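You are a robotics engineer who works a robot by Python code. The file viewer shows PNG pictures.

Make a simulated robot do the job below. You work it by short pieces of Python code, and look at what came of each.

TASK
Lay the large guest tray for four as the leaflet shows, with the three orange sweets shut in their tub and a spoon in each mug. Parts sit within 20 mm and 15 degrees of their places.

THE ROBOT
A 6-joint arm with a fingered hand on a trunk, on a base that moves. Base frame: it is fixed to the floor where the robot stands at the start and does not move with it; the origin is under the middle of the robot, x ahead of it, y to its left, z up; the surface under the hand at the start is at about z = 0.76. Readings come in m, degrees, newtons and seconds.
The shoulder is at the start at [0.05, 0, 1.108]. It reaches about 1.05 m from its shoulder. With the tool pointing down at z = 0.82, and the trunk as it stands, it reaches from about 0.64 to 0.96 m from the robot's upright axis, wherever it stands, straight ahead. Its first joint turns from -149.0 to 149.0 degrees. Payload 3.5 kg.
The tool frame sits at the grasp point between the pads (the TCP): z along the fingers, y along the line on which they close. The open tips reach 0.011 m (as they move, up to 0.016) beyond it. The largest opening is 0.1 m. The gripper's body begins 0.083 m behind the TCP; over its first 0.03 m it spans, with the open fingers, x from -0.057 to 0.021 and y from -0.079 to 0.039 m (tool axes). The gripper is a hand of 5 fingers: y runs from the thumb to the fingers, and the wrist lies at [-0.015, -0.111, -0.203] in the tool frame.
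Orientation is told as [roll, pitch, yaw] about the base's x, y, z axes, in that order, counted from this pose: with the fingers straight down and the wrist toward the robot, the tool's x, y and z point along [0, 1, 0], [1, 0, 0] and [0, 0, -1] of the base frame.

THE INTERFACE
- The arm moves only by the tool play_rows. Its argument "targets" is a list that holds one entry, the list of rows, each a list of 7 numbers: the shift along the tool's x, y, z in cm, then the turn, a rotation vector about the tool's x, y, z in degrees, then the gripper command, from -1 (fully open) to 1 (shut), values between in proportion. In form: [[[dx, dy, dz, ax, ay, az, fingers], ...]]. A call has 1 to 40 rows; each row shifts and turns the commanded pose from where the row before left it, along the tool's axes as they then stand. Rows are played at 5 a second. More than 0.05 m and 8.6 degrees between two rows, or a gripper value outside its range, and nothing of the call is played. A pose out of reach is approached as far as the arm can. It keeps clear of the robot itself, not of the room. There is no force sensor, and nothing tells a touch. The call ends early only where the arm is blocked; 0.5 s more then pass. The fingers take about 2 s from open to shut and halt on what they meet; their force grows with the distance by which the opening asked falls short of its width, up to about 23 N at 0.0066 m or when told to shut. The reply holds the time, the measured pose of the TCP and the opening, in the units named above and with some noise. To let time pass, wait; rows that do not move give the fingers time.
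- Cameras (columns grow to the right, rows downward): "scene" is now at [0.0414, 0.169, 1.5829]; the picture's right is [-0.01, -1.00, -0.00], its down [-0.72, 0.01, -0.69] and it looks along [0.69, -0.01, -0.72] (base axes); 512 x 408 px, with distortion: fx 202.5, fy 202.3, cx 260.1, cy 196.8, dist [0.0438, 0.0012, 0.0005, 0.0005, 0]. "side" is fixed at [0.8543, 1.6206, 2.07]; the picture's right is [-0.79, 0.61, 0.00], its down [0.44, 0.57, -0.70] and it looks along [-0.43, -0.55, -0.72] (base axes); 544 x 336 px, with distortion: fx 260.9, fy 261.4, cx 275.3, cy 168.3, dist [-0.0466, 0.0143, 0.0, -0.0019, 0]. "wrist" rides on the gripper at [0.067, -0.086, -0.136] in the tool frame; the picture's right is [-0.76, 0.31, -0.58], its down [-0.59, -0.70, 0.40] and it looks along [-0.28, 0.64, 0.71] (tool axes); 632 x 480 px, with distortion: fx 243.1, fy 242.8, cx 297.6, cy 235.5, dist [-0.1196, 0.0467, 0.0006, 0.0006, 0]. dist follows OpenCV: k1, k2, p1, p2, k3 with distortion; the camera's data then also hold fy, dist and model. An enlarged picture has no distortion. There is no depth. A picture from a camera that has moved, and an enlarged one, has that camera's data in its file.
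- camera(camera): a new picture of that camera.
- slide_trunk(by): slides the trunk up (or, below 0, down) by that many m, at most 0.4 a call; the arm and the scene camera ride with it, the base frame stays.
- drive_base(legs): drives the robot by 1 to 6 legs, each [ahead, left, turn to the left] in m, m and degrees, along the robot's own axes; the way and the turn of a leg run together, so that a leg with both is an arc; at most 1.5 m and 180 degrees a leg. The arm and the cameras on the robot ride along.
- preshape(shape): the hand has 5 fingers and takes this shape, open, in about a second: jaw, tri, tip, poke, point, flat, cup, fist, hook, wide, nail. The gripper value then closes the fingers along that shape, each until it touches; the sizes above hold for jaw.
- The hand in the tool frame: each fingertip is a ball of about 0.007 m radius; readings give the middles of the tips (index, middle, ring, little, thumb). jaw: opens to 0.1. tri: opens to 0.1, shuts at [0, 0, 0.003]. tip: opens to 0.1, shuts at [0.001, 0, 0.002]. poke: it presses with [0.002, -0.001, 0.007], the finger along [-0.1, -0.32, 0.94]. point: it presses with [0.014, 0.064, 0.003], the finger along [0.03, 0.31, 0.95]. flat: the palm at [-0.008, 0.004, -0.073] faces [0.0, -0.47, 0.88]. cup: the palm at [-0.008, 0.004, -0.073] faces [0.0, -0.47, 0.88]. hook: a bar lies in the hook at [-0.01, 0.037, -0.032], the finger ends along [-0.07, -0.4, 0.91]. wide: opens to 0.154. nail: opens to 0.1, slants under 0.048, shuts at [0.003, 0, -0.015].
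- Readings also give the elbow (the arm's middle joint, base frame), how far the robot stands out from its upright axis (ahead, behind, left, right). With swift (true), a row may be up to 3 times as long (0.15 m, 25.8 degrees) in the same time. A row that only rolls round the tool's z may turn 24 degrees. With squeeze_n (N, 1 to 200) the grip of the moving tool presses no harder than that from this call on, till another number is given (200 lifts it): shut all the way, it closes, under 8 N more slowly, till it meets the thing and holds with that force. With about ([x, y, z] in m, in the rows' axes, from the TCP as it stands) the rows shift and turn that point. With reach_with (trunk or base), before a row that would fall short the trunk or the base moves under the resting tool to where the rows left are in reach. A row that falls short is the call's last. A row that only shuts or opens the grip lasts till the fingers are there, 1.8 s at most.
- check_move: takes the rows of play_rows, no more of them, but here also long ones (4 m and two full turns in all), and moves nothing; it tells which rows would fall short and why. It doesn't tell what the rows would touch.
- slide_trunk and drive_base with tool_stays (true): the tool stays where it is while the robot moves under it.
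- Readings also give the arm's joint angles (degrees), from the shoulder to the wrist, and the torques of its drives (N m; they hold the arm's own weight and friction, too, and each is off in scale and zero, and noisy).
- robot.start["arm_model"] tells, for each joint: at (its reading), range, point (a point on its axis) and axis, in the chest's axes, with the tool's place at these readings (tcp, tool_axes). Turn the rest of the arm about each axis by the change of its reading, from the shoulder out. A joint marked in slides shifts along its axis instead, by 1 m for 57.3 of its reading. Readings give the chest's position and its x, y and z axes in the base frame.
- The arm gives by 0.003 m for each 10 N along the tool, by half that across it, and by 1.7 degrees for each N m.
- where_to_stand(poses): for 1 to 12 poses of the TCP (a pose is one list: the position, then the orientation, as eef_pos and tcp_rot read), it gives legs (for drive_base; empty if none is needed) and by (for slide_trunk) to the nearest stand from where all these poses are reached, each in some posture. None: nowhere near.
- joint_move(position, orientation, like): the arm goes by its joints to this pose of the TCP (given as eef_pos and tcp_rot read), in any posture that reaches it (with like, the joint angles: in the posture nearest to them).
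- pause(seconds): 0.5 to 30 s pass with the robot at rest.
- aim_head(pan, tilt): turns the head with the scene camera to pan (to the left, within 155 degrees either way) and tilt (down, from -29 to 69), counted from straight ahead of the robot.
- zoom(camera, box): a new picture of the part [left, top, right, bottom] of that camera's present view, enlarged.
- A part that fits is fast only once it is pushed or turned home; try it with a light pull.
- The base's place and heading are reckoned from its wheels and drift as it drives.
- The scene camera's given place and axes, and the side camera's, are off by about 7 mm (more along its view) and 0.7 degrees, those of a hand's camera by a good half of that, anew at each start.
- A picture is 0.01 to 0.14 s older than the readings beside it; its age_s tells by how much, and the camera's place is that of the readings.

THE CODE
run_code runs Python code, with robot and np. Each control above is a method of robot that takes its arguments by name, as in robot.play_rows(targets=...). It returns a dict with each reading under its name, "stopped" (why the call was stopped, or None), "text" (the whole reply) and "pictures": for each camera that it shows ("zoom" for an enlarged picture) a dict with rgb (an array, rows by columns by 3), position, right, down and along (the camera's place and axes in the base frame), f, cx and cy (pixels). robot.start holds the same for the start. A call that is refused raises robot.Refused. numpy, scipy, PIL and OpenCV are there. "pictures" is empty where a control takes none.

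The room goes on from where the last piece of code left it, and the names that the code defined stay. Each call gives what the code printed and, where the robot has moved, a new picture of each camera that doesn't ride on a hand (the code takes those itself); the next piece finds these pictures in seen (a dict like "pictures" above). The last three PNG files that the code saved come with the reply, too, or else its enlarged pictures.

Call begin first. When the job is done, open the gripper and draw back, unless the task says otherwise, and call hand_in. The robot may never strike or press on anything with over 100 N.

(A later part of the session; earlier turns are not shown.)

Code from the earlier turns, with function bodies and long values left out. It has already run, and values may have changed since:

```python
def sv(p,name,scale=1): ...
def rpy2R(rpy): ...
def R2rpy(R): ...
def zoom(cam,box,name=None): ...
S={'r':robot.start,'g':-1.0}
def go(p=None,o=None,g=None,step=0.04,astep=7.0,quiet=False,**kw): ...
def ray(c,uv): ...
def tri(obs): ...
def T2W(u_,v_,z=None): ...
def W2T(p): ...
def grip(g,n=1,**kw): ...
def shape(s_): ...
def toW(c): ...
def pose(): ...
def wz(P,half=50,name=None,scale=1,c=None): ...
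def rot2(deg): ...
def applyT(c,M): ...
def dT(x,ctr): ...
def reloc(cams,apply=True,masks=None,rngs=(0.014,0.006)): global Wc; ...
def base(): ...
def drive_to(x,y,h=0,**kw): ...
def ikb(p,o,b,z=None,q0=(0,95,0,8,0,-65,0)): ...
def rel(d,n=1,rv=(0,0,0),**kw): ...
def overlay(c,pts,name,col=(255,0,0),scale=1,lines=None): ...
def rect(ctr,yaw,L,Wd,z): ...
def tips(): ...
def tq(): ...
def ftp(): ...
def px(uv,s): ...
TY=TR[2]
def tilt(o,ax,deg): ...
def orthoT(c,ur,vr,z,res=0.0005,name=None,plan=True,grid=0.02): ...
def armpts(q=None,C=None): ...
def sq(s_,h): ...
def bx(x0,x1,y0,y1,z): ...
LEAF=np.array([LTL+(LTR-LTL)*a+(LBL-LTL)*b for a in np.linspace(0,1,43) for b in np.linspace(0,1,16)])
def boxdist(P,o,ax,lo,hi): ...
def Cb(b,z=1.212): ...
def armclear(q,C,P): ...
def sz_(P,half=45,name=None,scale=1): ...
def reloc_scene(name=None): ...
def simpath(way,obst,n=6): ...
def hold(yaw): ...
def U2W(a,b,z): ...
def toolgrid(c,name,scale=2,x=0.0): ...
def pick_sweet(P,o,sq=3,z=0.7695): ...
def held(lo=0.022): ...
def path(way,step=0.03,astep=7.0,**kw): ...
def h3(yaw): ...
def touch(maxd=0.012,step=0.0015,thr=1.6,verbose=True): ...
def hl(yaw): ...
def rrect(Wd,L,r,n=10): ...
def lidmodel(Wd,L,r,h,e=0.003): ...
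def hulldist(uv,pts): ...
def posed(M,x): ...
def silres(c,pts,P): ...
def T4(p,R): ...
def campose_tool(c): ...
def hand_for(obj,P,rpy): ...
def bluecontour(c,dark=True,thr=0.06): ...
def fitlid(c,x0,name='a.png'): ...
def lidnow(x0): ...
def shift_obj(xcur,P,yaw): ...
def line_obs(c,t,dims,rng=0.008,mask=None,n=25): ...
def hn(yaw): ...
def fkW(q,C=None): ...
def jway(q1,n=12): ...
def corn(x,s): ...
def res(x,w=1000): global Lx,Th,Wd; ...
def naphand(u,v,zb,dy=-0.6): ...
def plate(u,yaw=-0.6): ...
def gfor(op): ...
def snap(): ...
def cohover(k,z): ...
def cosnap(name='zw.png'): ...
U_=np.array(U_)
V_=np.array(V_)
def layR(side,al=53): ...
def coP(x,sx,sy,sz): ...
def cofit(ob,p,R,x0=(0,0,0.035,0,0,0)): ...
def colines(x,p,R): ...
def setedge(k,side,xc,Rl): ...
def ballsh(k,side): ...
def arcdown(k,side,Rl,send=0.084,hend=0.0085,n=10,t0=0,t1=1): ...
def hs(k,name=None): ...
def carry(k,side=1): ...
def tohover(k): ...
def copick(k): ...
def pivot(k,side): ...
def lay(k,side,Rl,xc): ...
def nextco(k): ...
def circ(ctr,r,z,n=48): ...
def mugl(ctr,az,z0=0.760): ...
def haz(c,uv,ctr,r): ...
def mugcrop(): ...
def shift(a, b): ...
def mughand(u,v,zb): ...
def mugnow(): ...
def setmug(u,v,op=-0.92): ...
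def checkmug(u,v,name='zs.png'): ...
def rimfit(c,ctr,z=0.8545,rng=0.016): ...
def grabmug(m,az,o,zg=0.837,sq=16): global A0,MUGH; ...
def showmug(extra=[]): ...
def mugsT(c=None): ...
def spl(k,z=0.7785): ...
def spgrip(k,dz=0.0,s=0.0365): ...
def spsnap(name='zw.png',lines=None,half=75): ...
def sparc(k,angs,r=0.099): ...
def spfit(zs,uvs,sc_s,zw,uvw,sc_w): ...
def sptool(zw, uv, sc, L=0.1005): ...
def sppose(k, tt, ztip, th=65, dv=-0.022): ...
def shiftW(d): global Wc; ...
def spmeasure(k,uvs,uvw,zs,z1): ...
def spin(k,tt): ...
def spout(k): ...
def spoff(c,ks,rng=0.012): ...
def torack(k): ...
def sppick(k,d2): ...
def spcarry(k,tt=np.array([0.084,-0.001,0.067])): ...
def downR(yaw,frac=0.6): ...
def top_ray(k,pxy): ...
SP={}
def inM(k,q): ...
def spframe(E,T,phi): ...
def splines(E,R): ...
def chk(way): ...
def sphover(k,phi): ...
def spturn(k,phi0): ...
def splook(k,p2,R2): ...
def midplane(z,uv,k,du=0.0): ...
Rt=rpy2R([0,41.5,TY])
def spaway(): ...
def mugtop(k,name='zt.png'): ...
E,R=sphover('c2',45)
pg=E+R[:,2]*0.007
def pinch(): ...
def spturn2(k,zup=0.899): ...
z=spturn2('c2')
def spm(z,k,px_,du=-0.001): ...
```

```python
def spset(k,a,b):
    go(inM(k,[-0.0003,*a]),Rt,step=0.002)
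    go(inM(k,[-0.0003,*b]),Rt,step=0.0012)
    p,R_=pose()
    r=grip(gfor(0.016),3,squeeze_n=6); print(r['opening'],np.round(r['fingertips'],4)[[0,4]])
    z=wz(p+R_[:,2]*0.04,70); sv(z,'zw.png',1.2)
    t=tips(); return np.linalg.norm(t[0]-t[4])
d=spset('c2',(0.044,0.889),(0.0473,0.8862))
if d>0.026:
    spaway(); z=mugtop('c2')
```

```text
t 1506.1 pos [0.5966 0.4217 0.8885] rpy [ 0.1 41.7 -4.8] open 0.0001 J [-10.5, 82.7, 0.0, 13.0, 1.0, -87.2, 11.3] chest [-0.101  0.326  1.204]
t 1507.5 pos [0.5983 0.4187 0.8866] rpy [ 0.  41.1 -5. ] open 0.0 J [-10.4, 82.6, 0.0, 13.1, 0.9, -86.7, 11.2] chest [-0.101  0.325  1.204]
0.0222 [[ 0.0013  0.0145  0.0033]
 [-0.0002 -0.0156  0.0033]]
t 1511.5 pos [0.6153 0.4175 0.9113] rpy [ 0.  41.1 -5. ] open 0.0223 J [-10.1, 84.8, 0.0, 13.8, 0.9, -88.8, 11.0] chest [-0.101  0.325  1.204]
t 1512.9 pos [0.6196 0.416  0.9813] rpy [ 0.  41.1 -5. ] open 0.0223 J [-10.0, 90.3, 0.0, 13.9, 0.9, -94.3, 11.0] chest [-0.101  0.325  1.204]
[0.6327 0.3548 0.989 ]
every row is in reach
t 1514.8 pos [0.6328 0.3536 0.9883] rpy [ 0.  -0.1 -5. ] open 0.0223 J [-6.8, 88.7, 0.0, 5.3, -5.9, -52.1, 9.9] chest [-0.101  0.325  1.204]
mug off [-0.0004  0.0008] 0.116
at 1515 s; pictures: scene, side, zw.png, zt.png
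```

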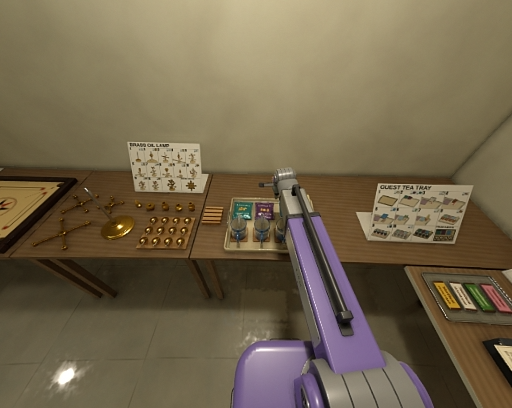

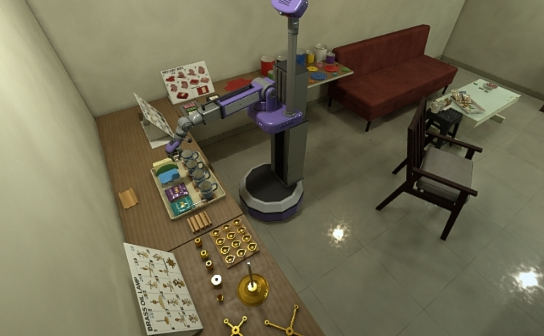

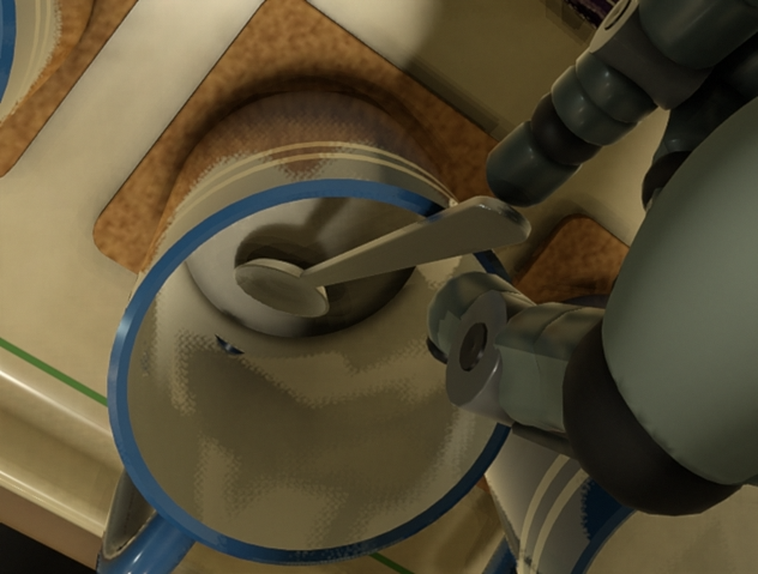

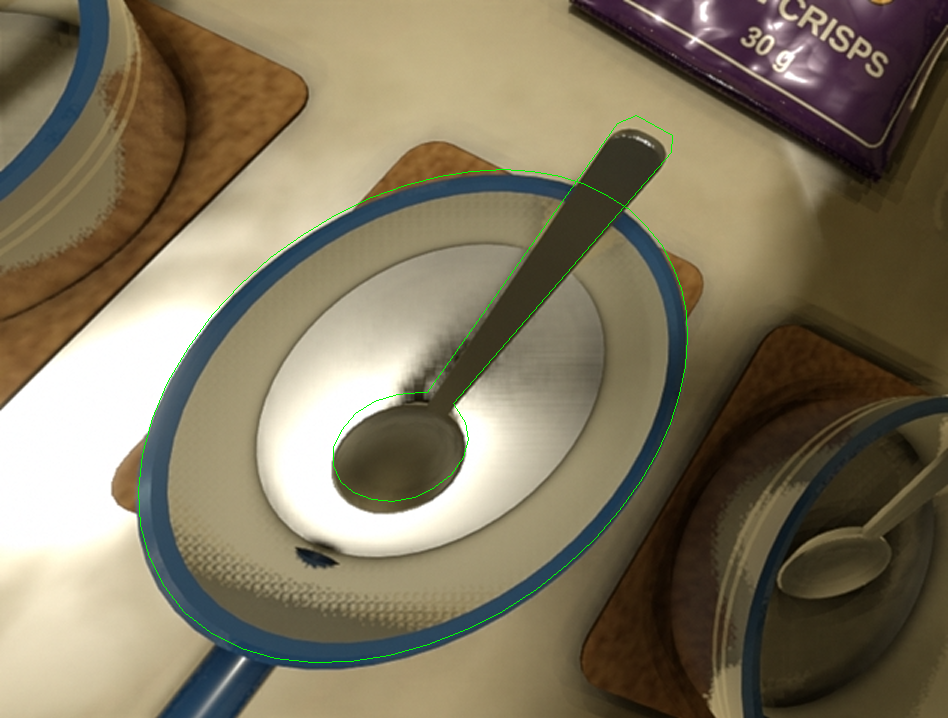

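```python
SP['c2']=(np.array([0,0.049,0.893]),np.array([0.001,-0.027,0.7795]))
z=mugtop('c3','zt3.png'); z=mugtop('c4','zt4.png')
print(LEAF)
zs=sz_(T2W(0.15,0.02,0.85),30,'zs.png',1.5)
```

```text
[0.6239 0.243  0.989 ]
every row is in reach
t 1518.6 pos [0.6241 0.2439 0.9899] rpy [ 0.1  0.  -5. ] open 0.0223 J [4.4, 88.8, 0.0, 5.1, 2.8, -51.9, -4.4] chest [-0.101  0.328  1.203]
mug off [-0.0032  0.0036] 0.117
[0.606 0.132 0.989]
every row is in reach
t 1520.9 pos [0.6068 0.1318 0.9874] rpy [ 0.2  0.  -5. ] open 0.0223 J [15.7, 88.7, 0.0, 5.7, 11.3, -53.2, -18.7] chest [-0.101  0.327  1.203]
mug off [-0.0016  0.0016] 0.116
[[ 0.64   -0.1373  1.0266]
 [ 0.6301 -0.1366  1.0091]
 [ 0.6203 -0.1359  0.9917]
 ...
 [ 0.4749 -0.5438  0.7995]
 [ 0.4651 -0.5431  0.7821]
 [ 0.4552 -0.5424  0.7646]]
at 1522 s; pictures: scene, side, zt3.png, zt4.png, zs.png
```

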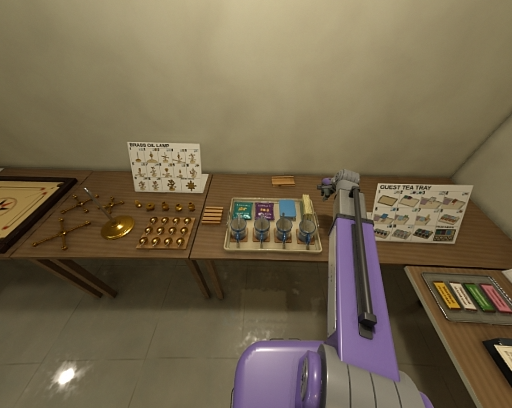

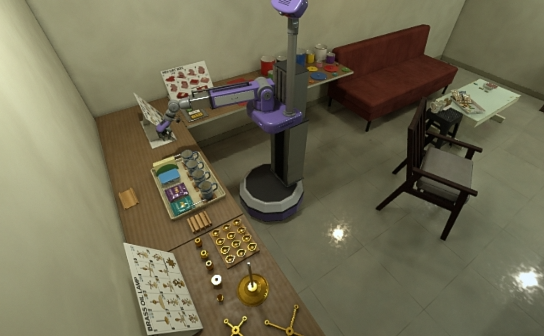

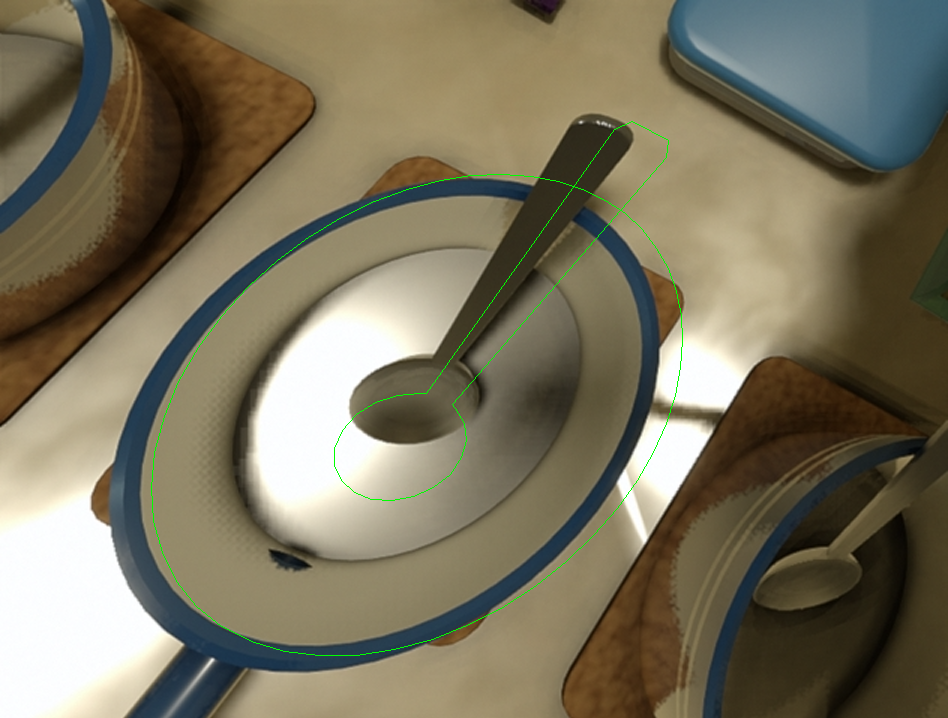

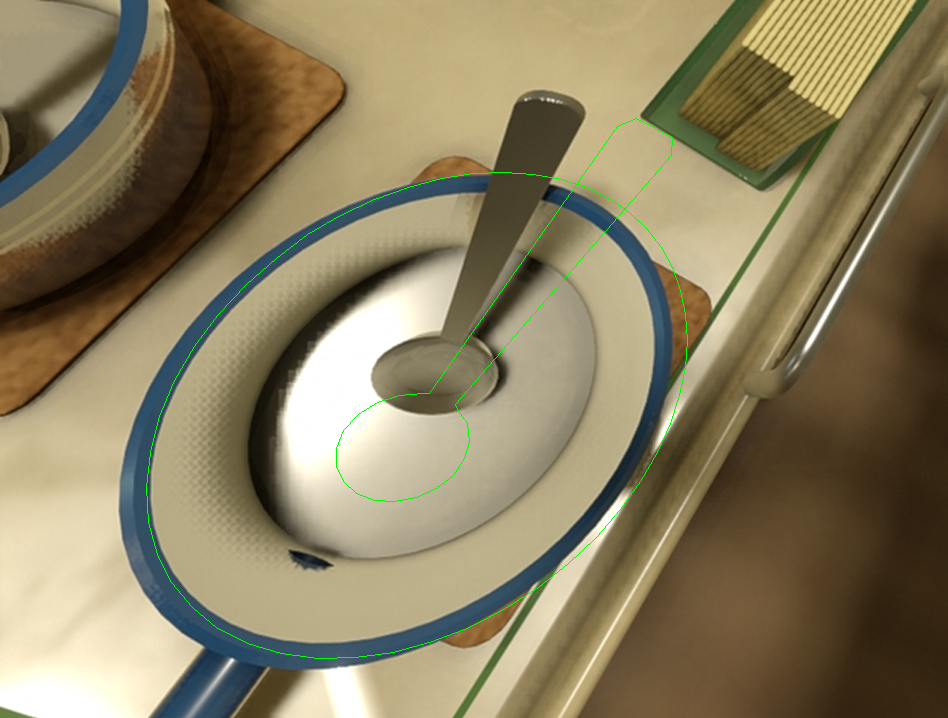

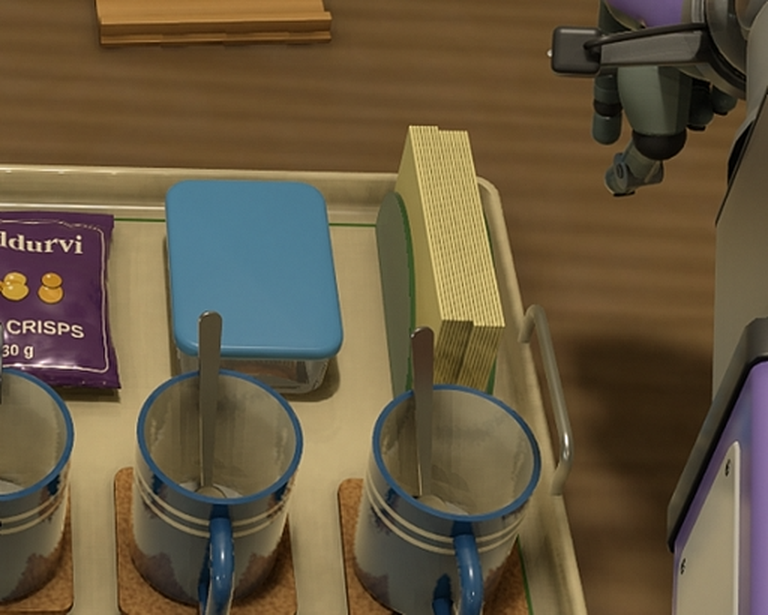

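```python
for a,b in (((440,319),(742,45)),((504,326),(836,119))):
    try:
        P=tri([zs,z],[np.array(a)/1.5,np.array(b)/1.5]); print(P)
    except Exception as e: print(e)
def tri2(c1,u1,c2,u2):
    A=np.zeros((3,3)); b=np.zeros(3)
    for c,u in ((c1,u1),(c2,u2)):
        d=ray(c,u)[0]; M=np.eye(3)-np.outer(d,d); A+=M; b+=M@np.array(c['position'])
    return np.linalg.solve(A,b)
for a,b in (((440,319),(742,45)),((504,326),(836,119)),((422,328),(550,94))):
    P=tri2(zs,np.array(a)/1.5,z,np.array(b)/1.5); print(np.round(W2T(P),4))
```

```text
tri() takes 1 positional argument but 2 were given
tri() takes 1 positional argument but 2 were given
[0.172  0.0051 0.0934]
[0.2029 0.0003 0.0947]
[ 0.1484 -0.0359  0.1372]
at 1522 s; pictures: none, as the robot has not moved
```

```python
shiftW([0.001,-0.0015])
shape('tip'); r=grip(gfor(0.018),3,squeeze_n=12); print(np.round(r['fingertips'],4)[[0,4]])
k='c4'; E,T=inM(k,SP[k][0]),inM(k,SP[k][1]); R=spframe(E,T,12); pg=E+R[:,2]*0.007
print(R2rpy(R))
ok=simpath([(pg-R[:,2]*0.03+[0,0,0.05],R),(pg,R),(inM(k,[0,0.047,0.886]),Rt),(inM(k,[0,0.07,0.97]),Rt)],{'leaf':LEAF})
if ok: E,R=sphover('c4',12)
z3=toW(zoom('side',[150,135,200,180])); sv(z3,'z3.png',1.5)
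```

```text
[[ 0.0031  0.0048  0.0007]
 [ 0.0018 -0.0084  0.    ]]
[-1.8266 22.5633  5.4579]
path ok True end q [  7.8  89.4   0.   13.2  -0.5 -93.9  -7. ] {'leaf': 0.221}
every row is in reach
t 1530.1 pos [0.5779 0.2132 0.9228] rpy [-1.8 22.9  5.2] open 0.0227 J [6.9, 85.4, 0.0, 8.0, 2.8, -71.4, -17.7] chest [-0.1    0.326  1.203]
mug off [0.     0.0004] 0.106
at 1530 s; pictures: scene, side, zw.png, z3.png
```

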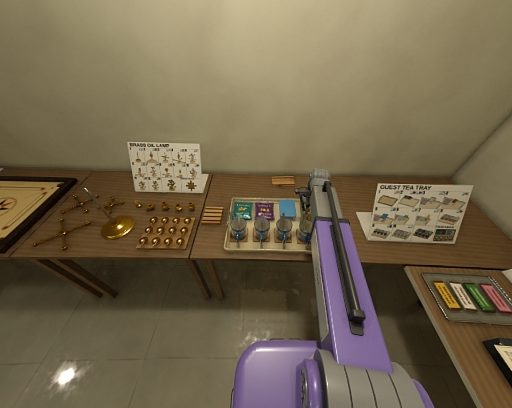

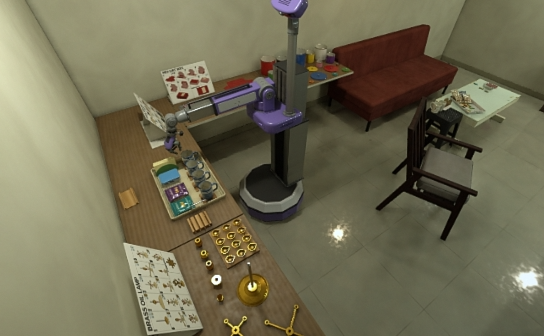

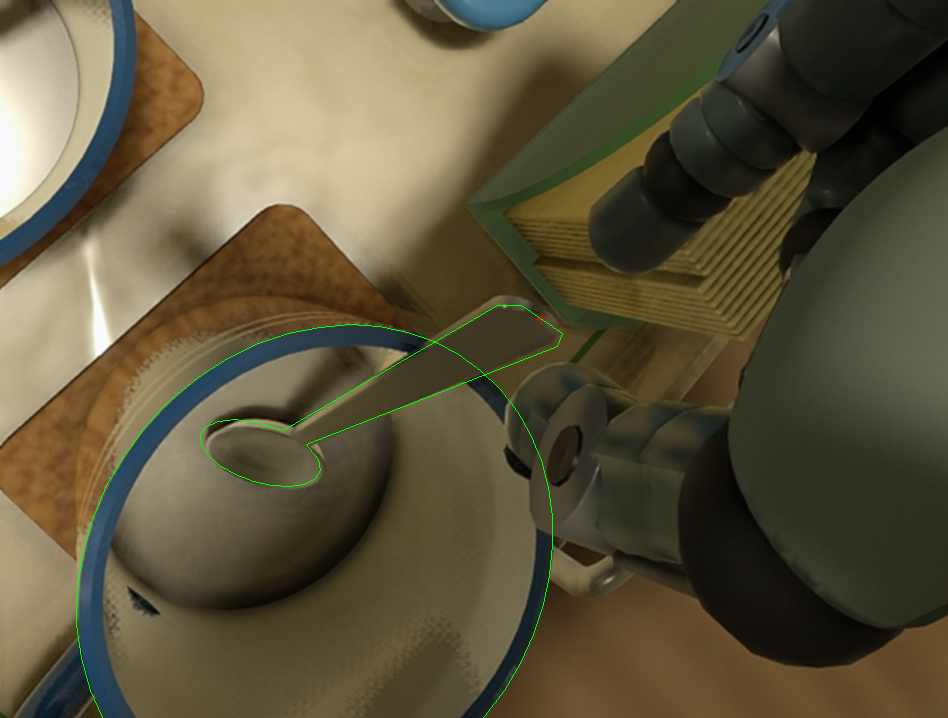

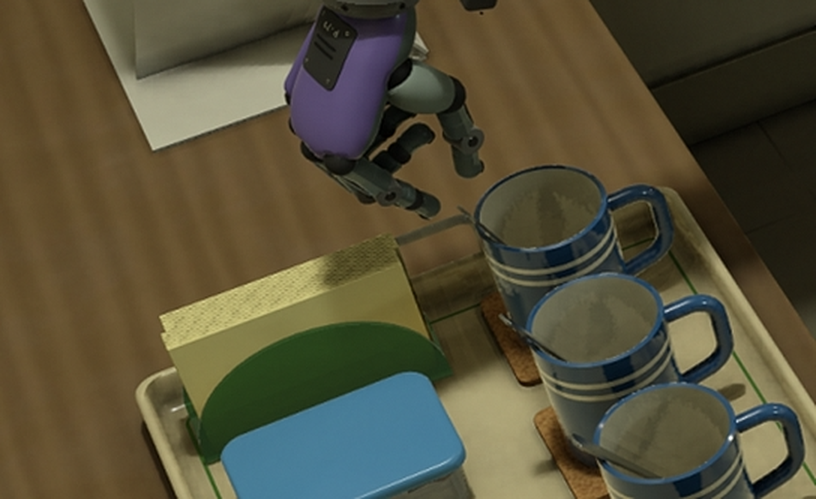

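```python
print(np.round(S['r']['fingertips'],4)[[0,4]])
pg=E+R[:,2]*0.007+R[:,1]*0.0015; m=inM('c4',[0,0,0])
go(pg,R,step=0.006)
z=wz(pg+R[:,2]*0.01,60); overlay(z,[E],'za.png',scale=1.2,lines=[splines(E,R),circ(m,0.04,0.8675)])
def pinch(n=7.5):
    for i in range(4):
        r=grip(1,3,squeeze_n=n if i<2 else 9); t=tips(); d=np.linalg.norm(t[0]-t[4]); print(r['opening'],round(d,4))
        if d<0.0165: break
    return d
pinch()
z=wz(pg+R[:,2]*0.01,60); sv(z,'zw.png',1.2)
z3=toW(zoom('side',[150,135,200,180])); sv(z3,'z3.png',1.5)
```

```text
[[ 0.0013  0.0157  0.0031]
 [-0.0001 -0.0168  0.0022]]
t 1531.5 pos [0.5723 0.2126 0.8995] rpy [-1.8 22.5  5.7] open 0.0227 J [7.1, 83.0, 0.0, 7.7, 3.1, -68.7, -18.6] chest [-0.1    0.326  1.203]
0.0136 0.0229
0.0146 0.0167
0.0153 0.0211
0.0152 0.0199
at 1540 s; pictures: scene, side, za.png, zw.png, z3.png
```

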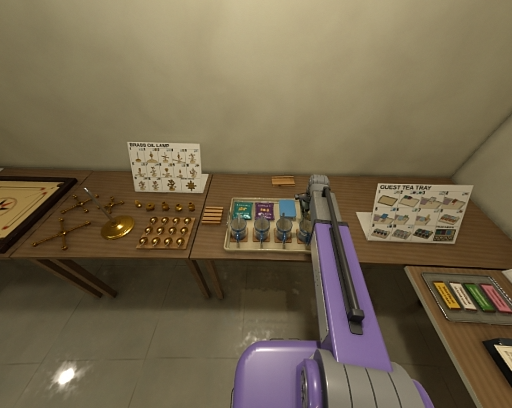

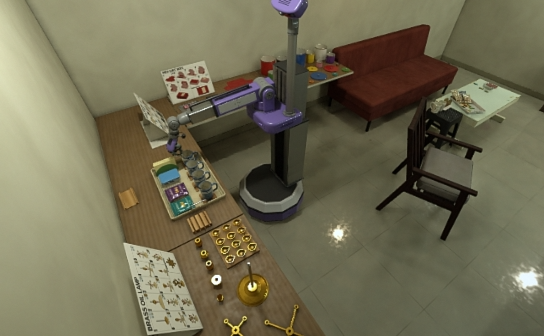

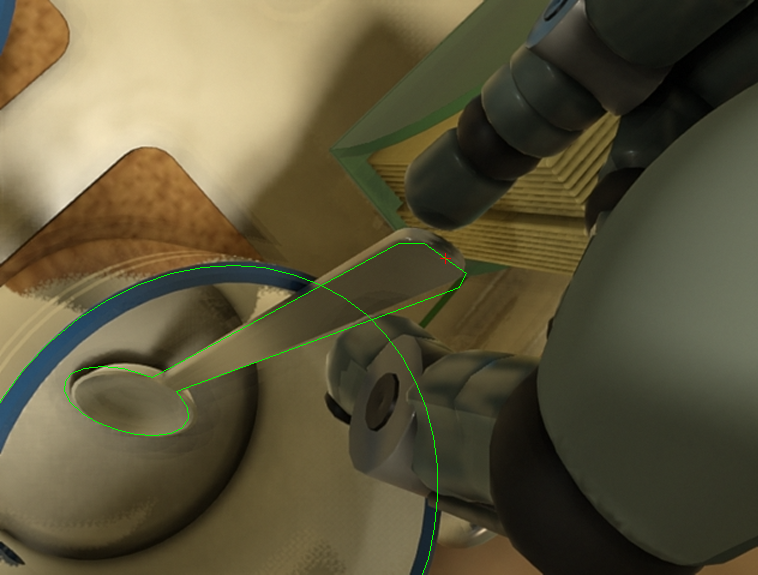

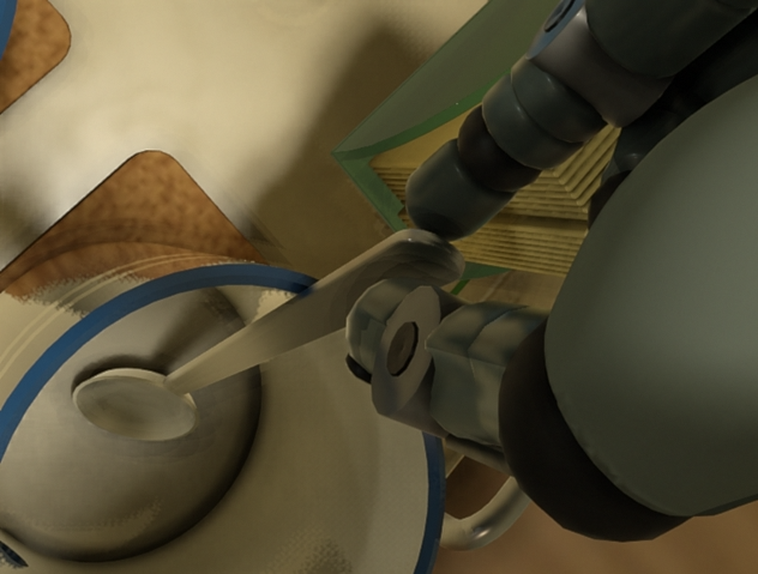

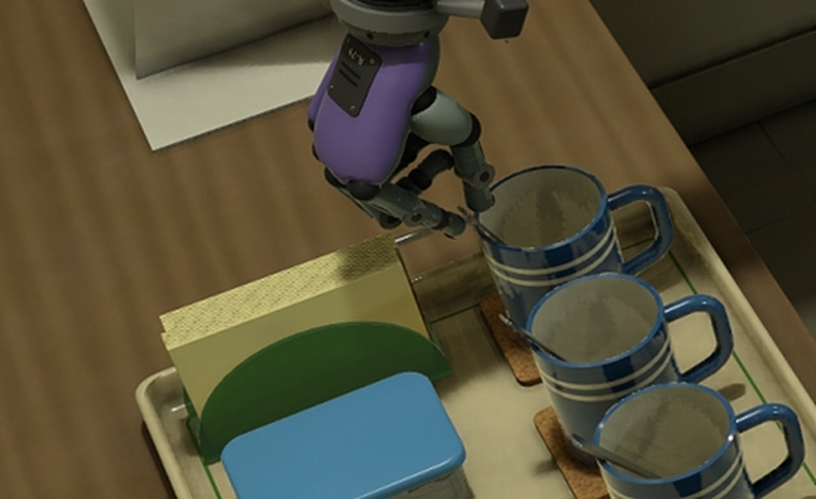

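```python
for i in range(3):
    r=grip(1,3,squeeze_n=12); t=tips(); d=np.linalg.norm(t[0]-t[4]); print(r['time'],r['opening'],round(d,4),np.round(r['fingertips'],4)[[0,4]])
    if d<0.0165 and r['opening']<0.005: break
z=wz(pg+R[:,2]*0.01,60); sv(z,'zw.png',1.2)
z3=toW(zoom('side',[150,135,200,180])); sv(z3,'z3.png',1.5)
```

```text
1544.0 0.0074 0.0223 [[ 0.0011  0.0133  0.0034]
 [ 0.0008 -0.009   0.0027]]
1545.2 0.0 0.0119 [[ 0.0017  0.0048  0.001 ]
 [-0.0004 -0.0068  0.0025]]
at 1545 s; pictures: scene, side, zw.png, z3.png
```

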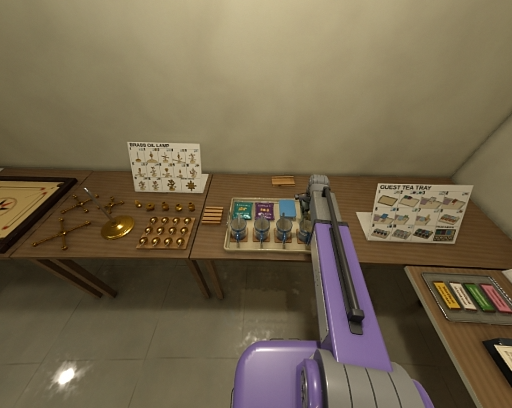

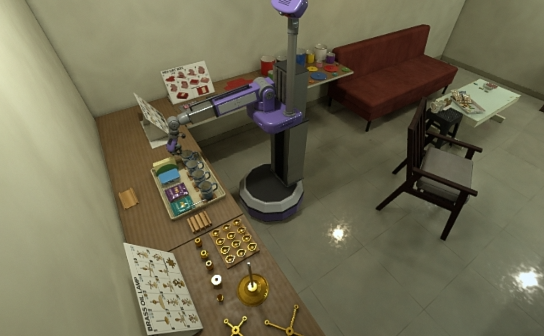

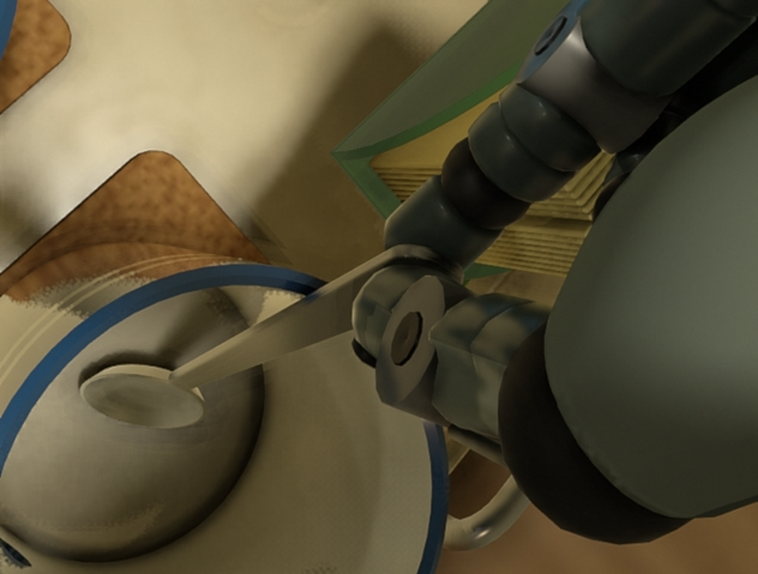

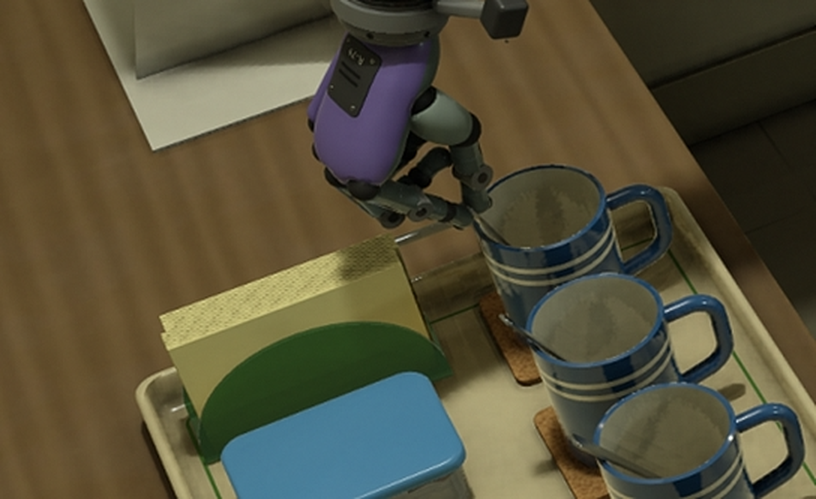

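```python
Rt=rpy2R([0,39.5,TY]); k='c4'
p,R_=pose(); p1=p+np.array([0,0,0.006])-V_*0.002; go(p1,R_,step=0.003)
go(inM(k,[-0.0005,0.043,0.901]),Rt,step=0.003,astep=2.5)
p,R_=pose(); print(np.round(S['r']['fingertips'],4)[[0,4]]); print(np.round([W2T(t) for t in tips()],3))
m=inM(k,[0,0,0]); f,s=rimfit(wz(m+[0,0,0.86],90),m,0.8675,0.006); print('mug off',(f-m[:2]).round(4),s)
z=wz(p+R_[:,2]*0.04,70); sv(z,'zw.png',1.5)
zs=sz_(m+[0,0,0.87],20); overlay(zs,[],'zs.png',scale=1.2,lines=[circ(m,0.04,0.8675)])
z3=toW(zoom('side',[150,135,200,180])); sv(z3,'z3.png',1.5)
```

```text
t 1546.4 pos [0.5704 0.213  0.9051] rpy [-1.8 22.4  5.5] open 0.0 J [7.1, 83.5, 0.0, 7.5, 3.1, -69.1, -18.6] chest [-0.1    0.326  1.203]
t 1548.7 pos [0.5682 0.1983 0.9013] rpy [-0.1 39.6 -4.9] open 0.0 J [7.9, 83.6, 0.0, 11.4, -0.4, -86.1, -7.1] chest [-0.1    0.326  1.203]
[[ 0.0019  0.0034  0.0011]
 [ 0.0003 -0.0066  0.0029]]
[[ 0.164 -0.036  0.132]
 [ 0.174 -0.017  0.181]
 [ 0.189 -0.018  0.19 ]
 [ 0.198 -0.011  0.194]
 [ 0.166 -0.045  0.136]]
mug off [0.0008 0.0004] 0.103
at 1549 s; pictures: scene, side, zw.png, zs.png, z3.png
```

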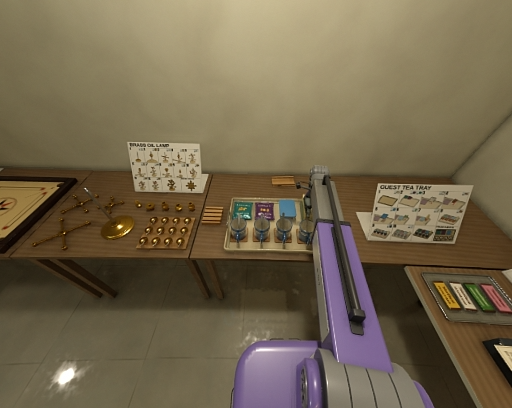

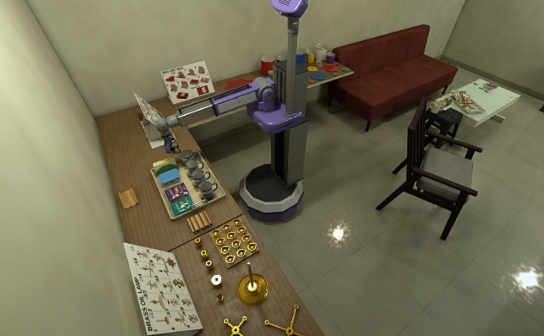

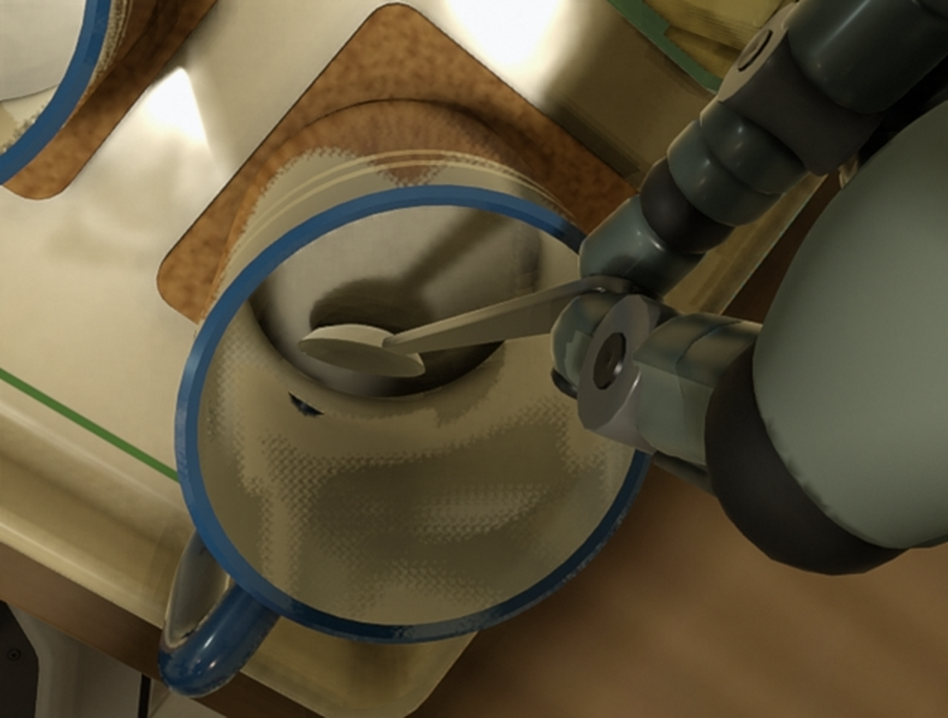

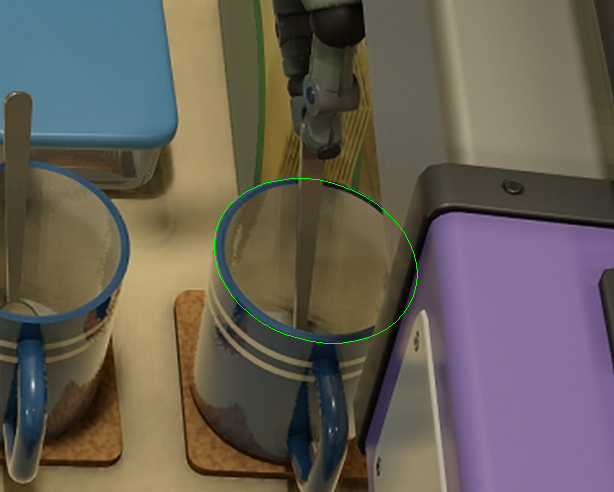

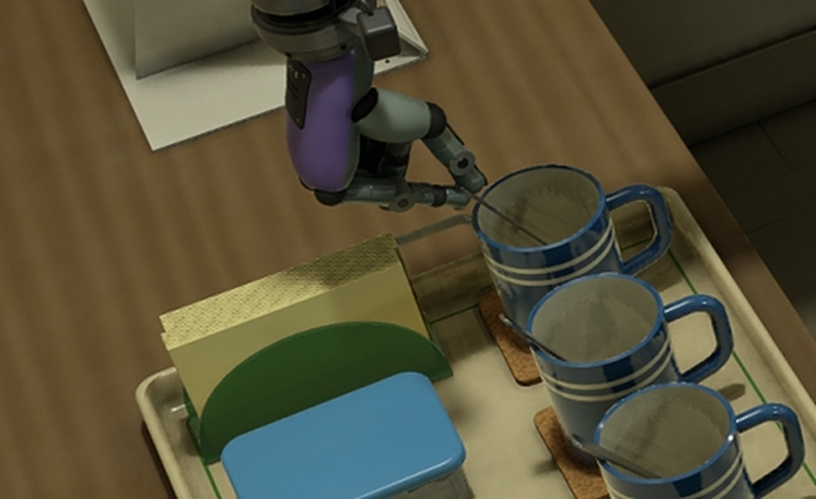

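```python
tip_,tc_=spm(z,'c4',[[387,345],[548,314],[362,351]],du=-0.002)
```

```text
[[-0.003   0.8281]
 [ 0.0302  0.8879]
 [-0.0101  0.8159]]
lean 29.05583613493254 tip [-0.0201  0.798 ] tcp [0.0426 0.9013] -0.000830089799773316 L 0.12086380425411611
at 1549 s; pictures: none, as the robot has not moved
```

```python
k='c4'
go(inM(k,[0,0.0425,0.8905]),Rt,step=0.002)
go(inM(k,[0.0005,0.0475,0.8865]),Rt,step=0.0012)
p,R_=pose(); z=wz(p+R_[:,2]*0.04,70); sv(z,'za.png',1.2)
z3=toW(zoom('side',[150,135,200,180])); sv(z3,'z3.png',1.5)
r=grip(gfor(0.014),3,squeeze_n=6); print(r['opening'],np.round(r['fingertips'],4)[[0,4]])
z=wz(p+R_[:,2]*0.04,70); sv(z,'zw.png',1.2)
```

```text
t 1550.4 pos [0.5681 0.1974 0.8899] rpy [-0.1 39.6 -4.9] open 0.0 J [8.0, 82.7, 0.0, 11.5, -0.4, -85.3, -7.2] chest [-0.1    0.326  1.203]
t 1551.7 pos [0.5726 0.1959 0.8862] rpy [-0.1 39.6 -4.9] open 0.0 J [7.9, 82.5, 0.0, 11.8, -0.4, -85.0, -7.2] chest [-0.1    0.326  1.203]
0.0229 [[ 0.0009  0.0142  0.0034]
 [ 0.0003 -0.0145  0.0031]]
at 1554 s; pictures: scene, side, za.png, z3.png, zw.png
```

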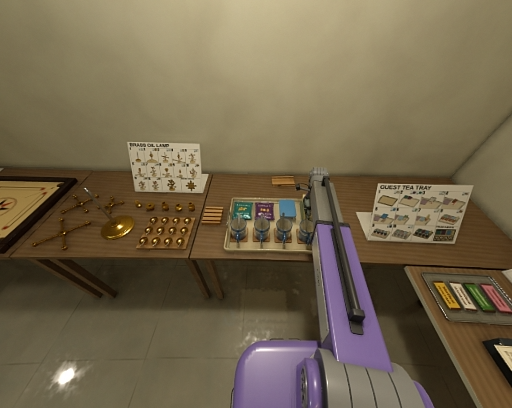

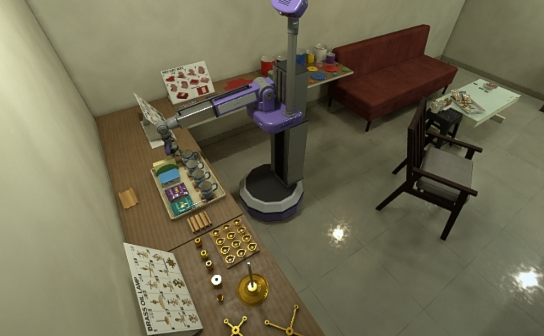

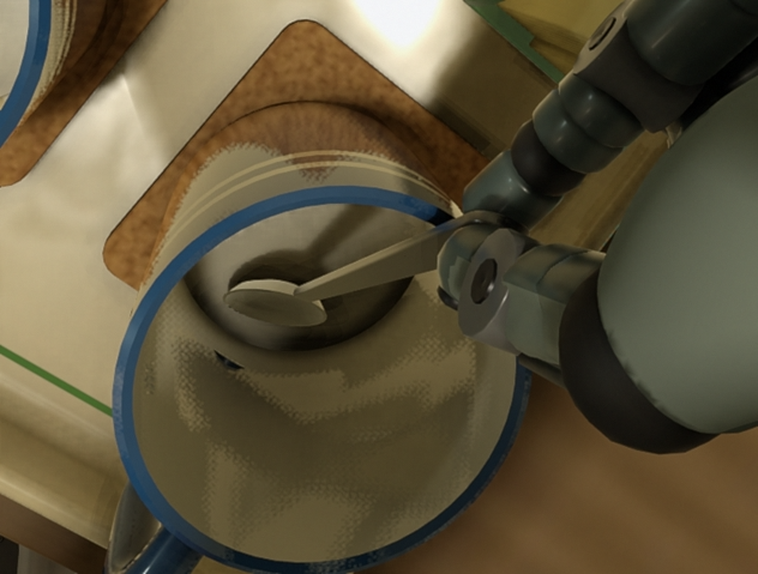

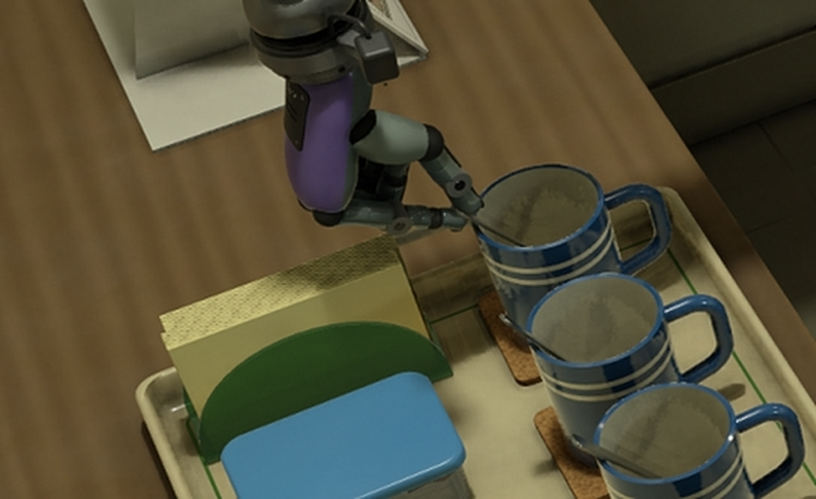

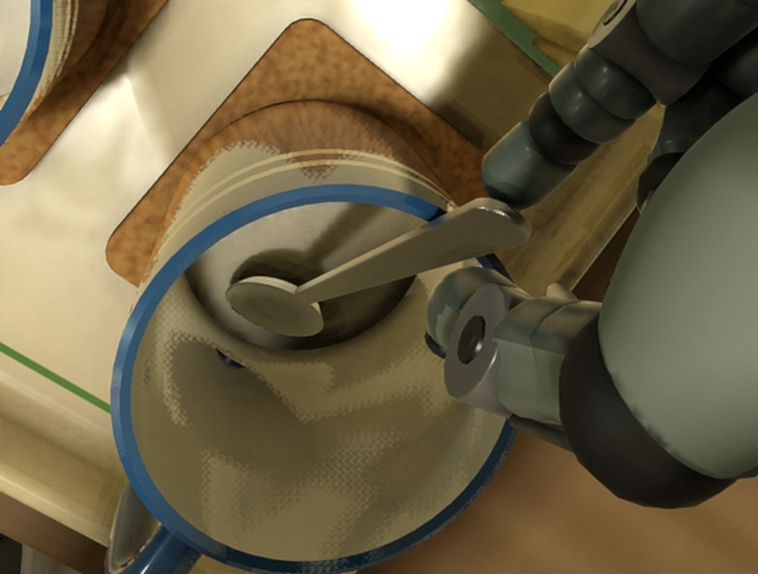

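```python
spaway(); z=mugtop('c4','zt4.png')
shape('tip'); r=grip(gfor(0.018),3,squeeze_n=12); r=grip(gfor(0.018),3); print(np.round(r['fingertips'],4)[[0,4]])
shiftW([0.0012,-0.0015])
E,R=sphover('c3',3)
z3=toW(zoom('side',[160,140,205,185])); sv(z3,'z3.png',1.5)
print(np.round(S['r']['fingertips'],4)[[0,4]])
```

```text
t 1557.2 pos [0.5877 0.1944 0.9124] rpy [-0.1 39.6 -4.9] open 0.0229 J [7.9, 84.8, 0.0, 12.5, -0.4, -87.2, -7.1] chest [-0.1    0.326  1.203]
t 1558.5 pos [0.5943 0.1959 0.9778] rpy [-0.1 39.6 -4.9] open 0.0229 J [7.7, 90.2, 0.0, 12.7, -0.4, -92.6, -6.9] chest [-0.1    0.326  1.203]
[0.606 0.132 0.989]
every row is in reach
t 1560.3 pos [0.6054 0.1312 0.9903] rpy [ 0.2 -0.3 -5. ] open 0.0229 J [15.7, 88.9, 0.0, 5.6, 11.4, -53.1, -18.7] chest [-0.1    0.326  1.203]
mug off [ 0.0004 -0.002 ] 0.115
[[ 0.0007  0.0161  0.003 ]
 [-0.0001 -0.0165  0.0029]]
every row is in reach
t 1567.5 pos [0.6028 0.3108 0.9178] rpy [-0.6 25.9 -2.3] open 0.016 J [-2.3, 85.1, 0.0, 9.3, -0.5, -73.9, 0.2] chest [-0.098  0.325  1.203]
mug off [ 0.0016 -0.0004] 0.115
[[ 0.0007  0.0161  0.003 ]
 [-0.0001 -0.0165  0.0029]]
at 1567 s; pictures: scene, side, zt4.png, zw.png, z3.png
```

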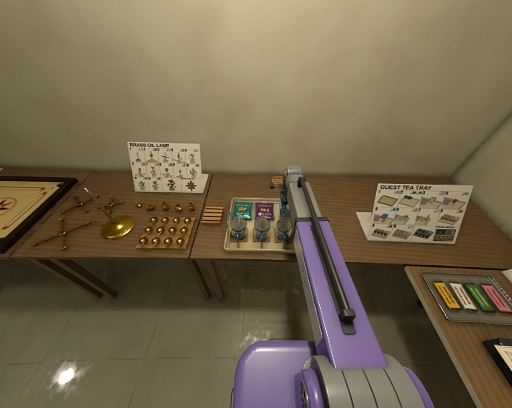

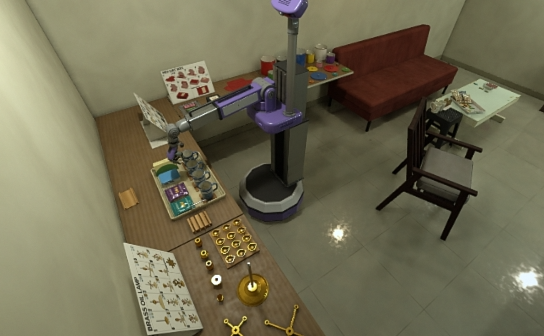

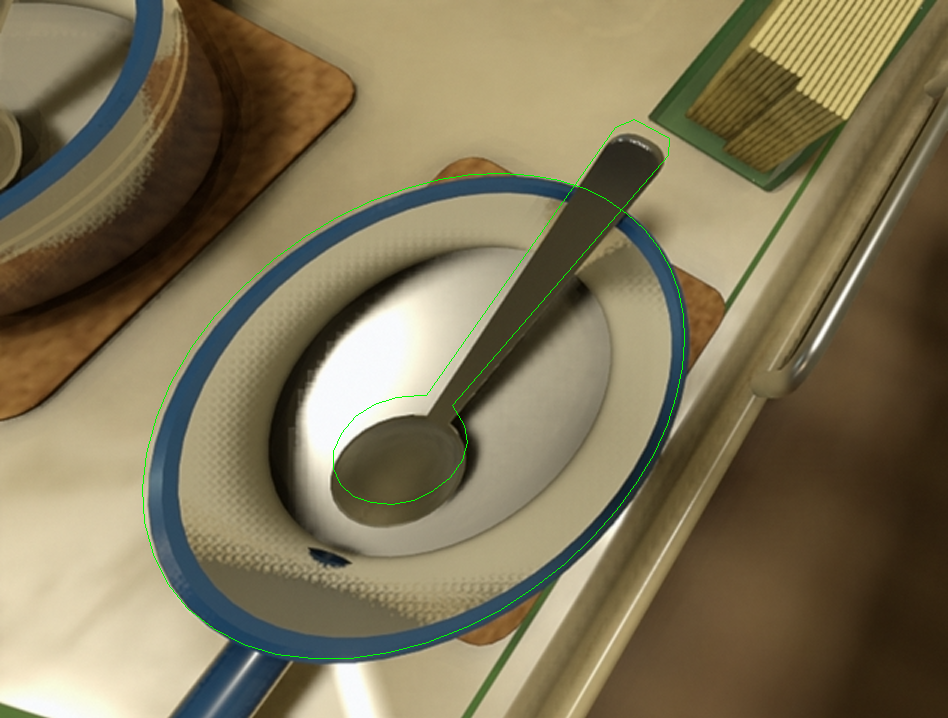

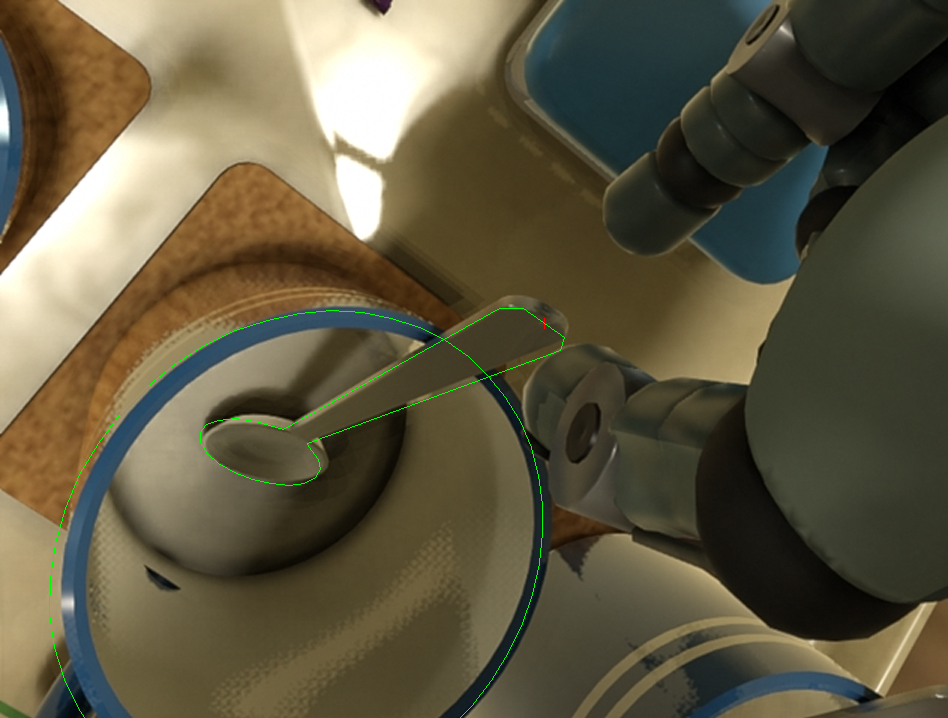

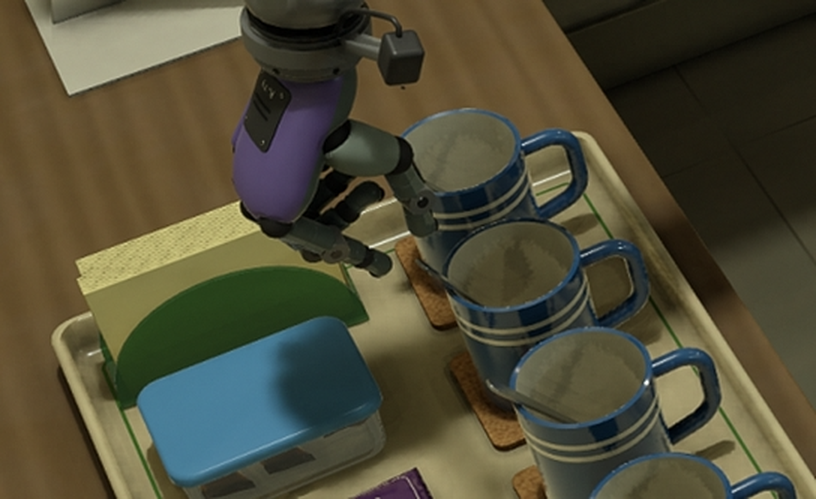

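```python
shiftW([-0.0014,0.0003])
pg=E+R[:,2]*0.007+R[:,1]*0.0015; m=inM('c3',[0,0,0])
go(pg,R,step=0.006)
z=wz(pg+R[:,2]*0.01,60); overlay(z,[E],'za.png',scale=1.2,lines=[splines(E,R),circ(m,0.04,0.8675)])
for i in range(5):
    r=grip(1,3,squeeze_n=9 if i<2 else 12); t=tips(); d=np.linalg.norm(t[0]-t[4]); print(r['time'],r['opening'],round(d,4))
    if d<0.0165 and r['opening']<0.005: break
z=wz(pg+R[:,2]*0.01,60); sv(z,'zw.png',1.2)
z3=toW(zoom('side',[160,140,205,185])); sv(z3,'z3.png',1.5)
```

```text
t 1568.7 pos [0.5913 0.3125 0.8966] rpy [-0.6 26.3 -2.8] open 0.016 J [-2.3, 83.1, 0.0, 8.9, -0.7, -72.4, 0.8] chest [-0.1    0.325  1.203]
1573.3 0.0 0.0126
at 1574 s; pictures: scene, side, za.png, zw.png, z3.png
```

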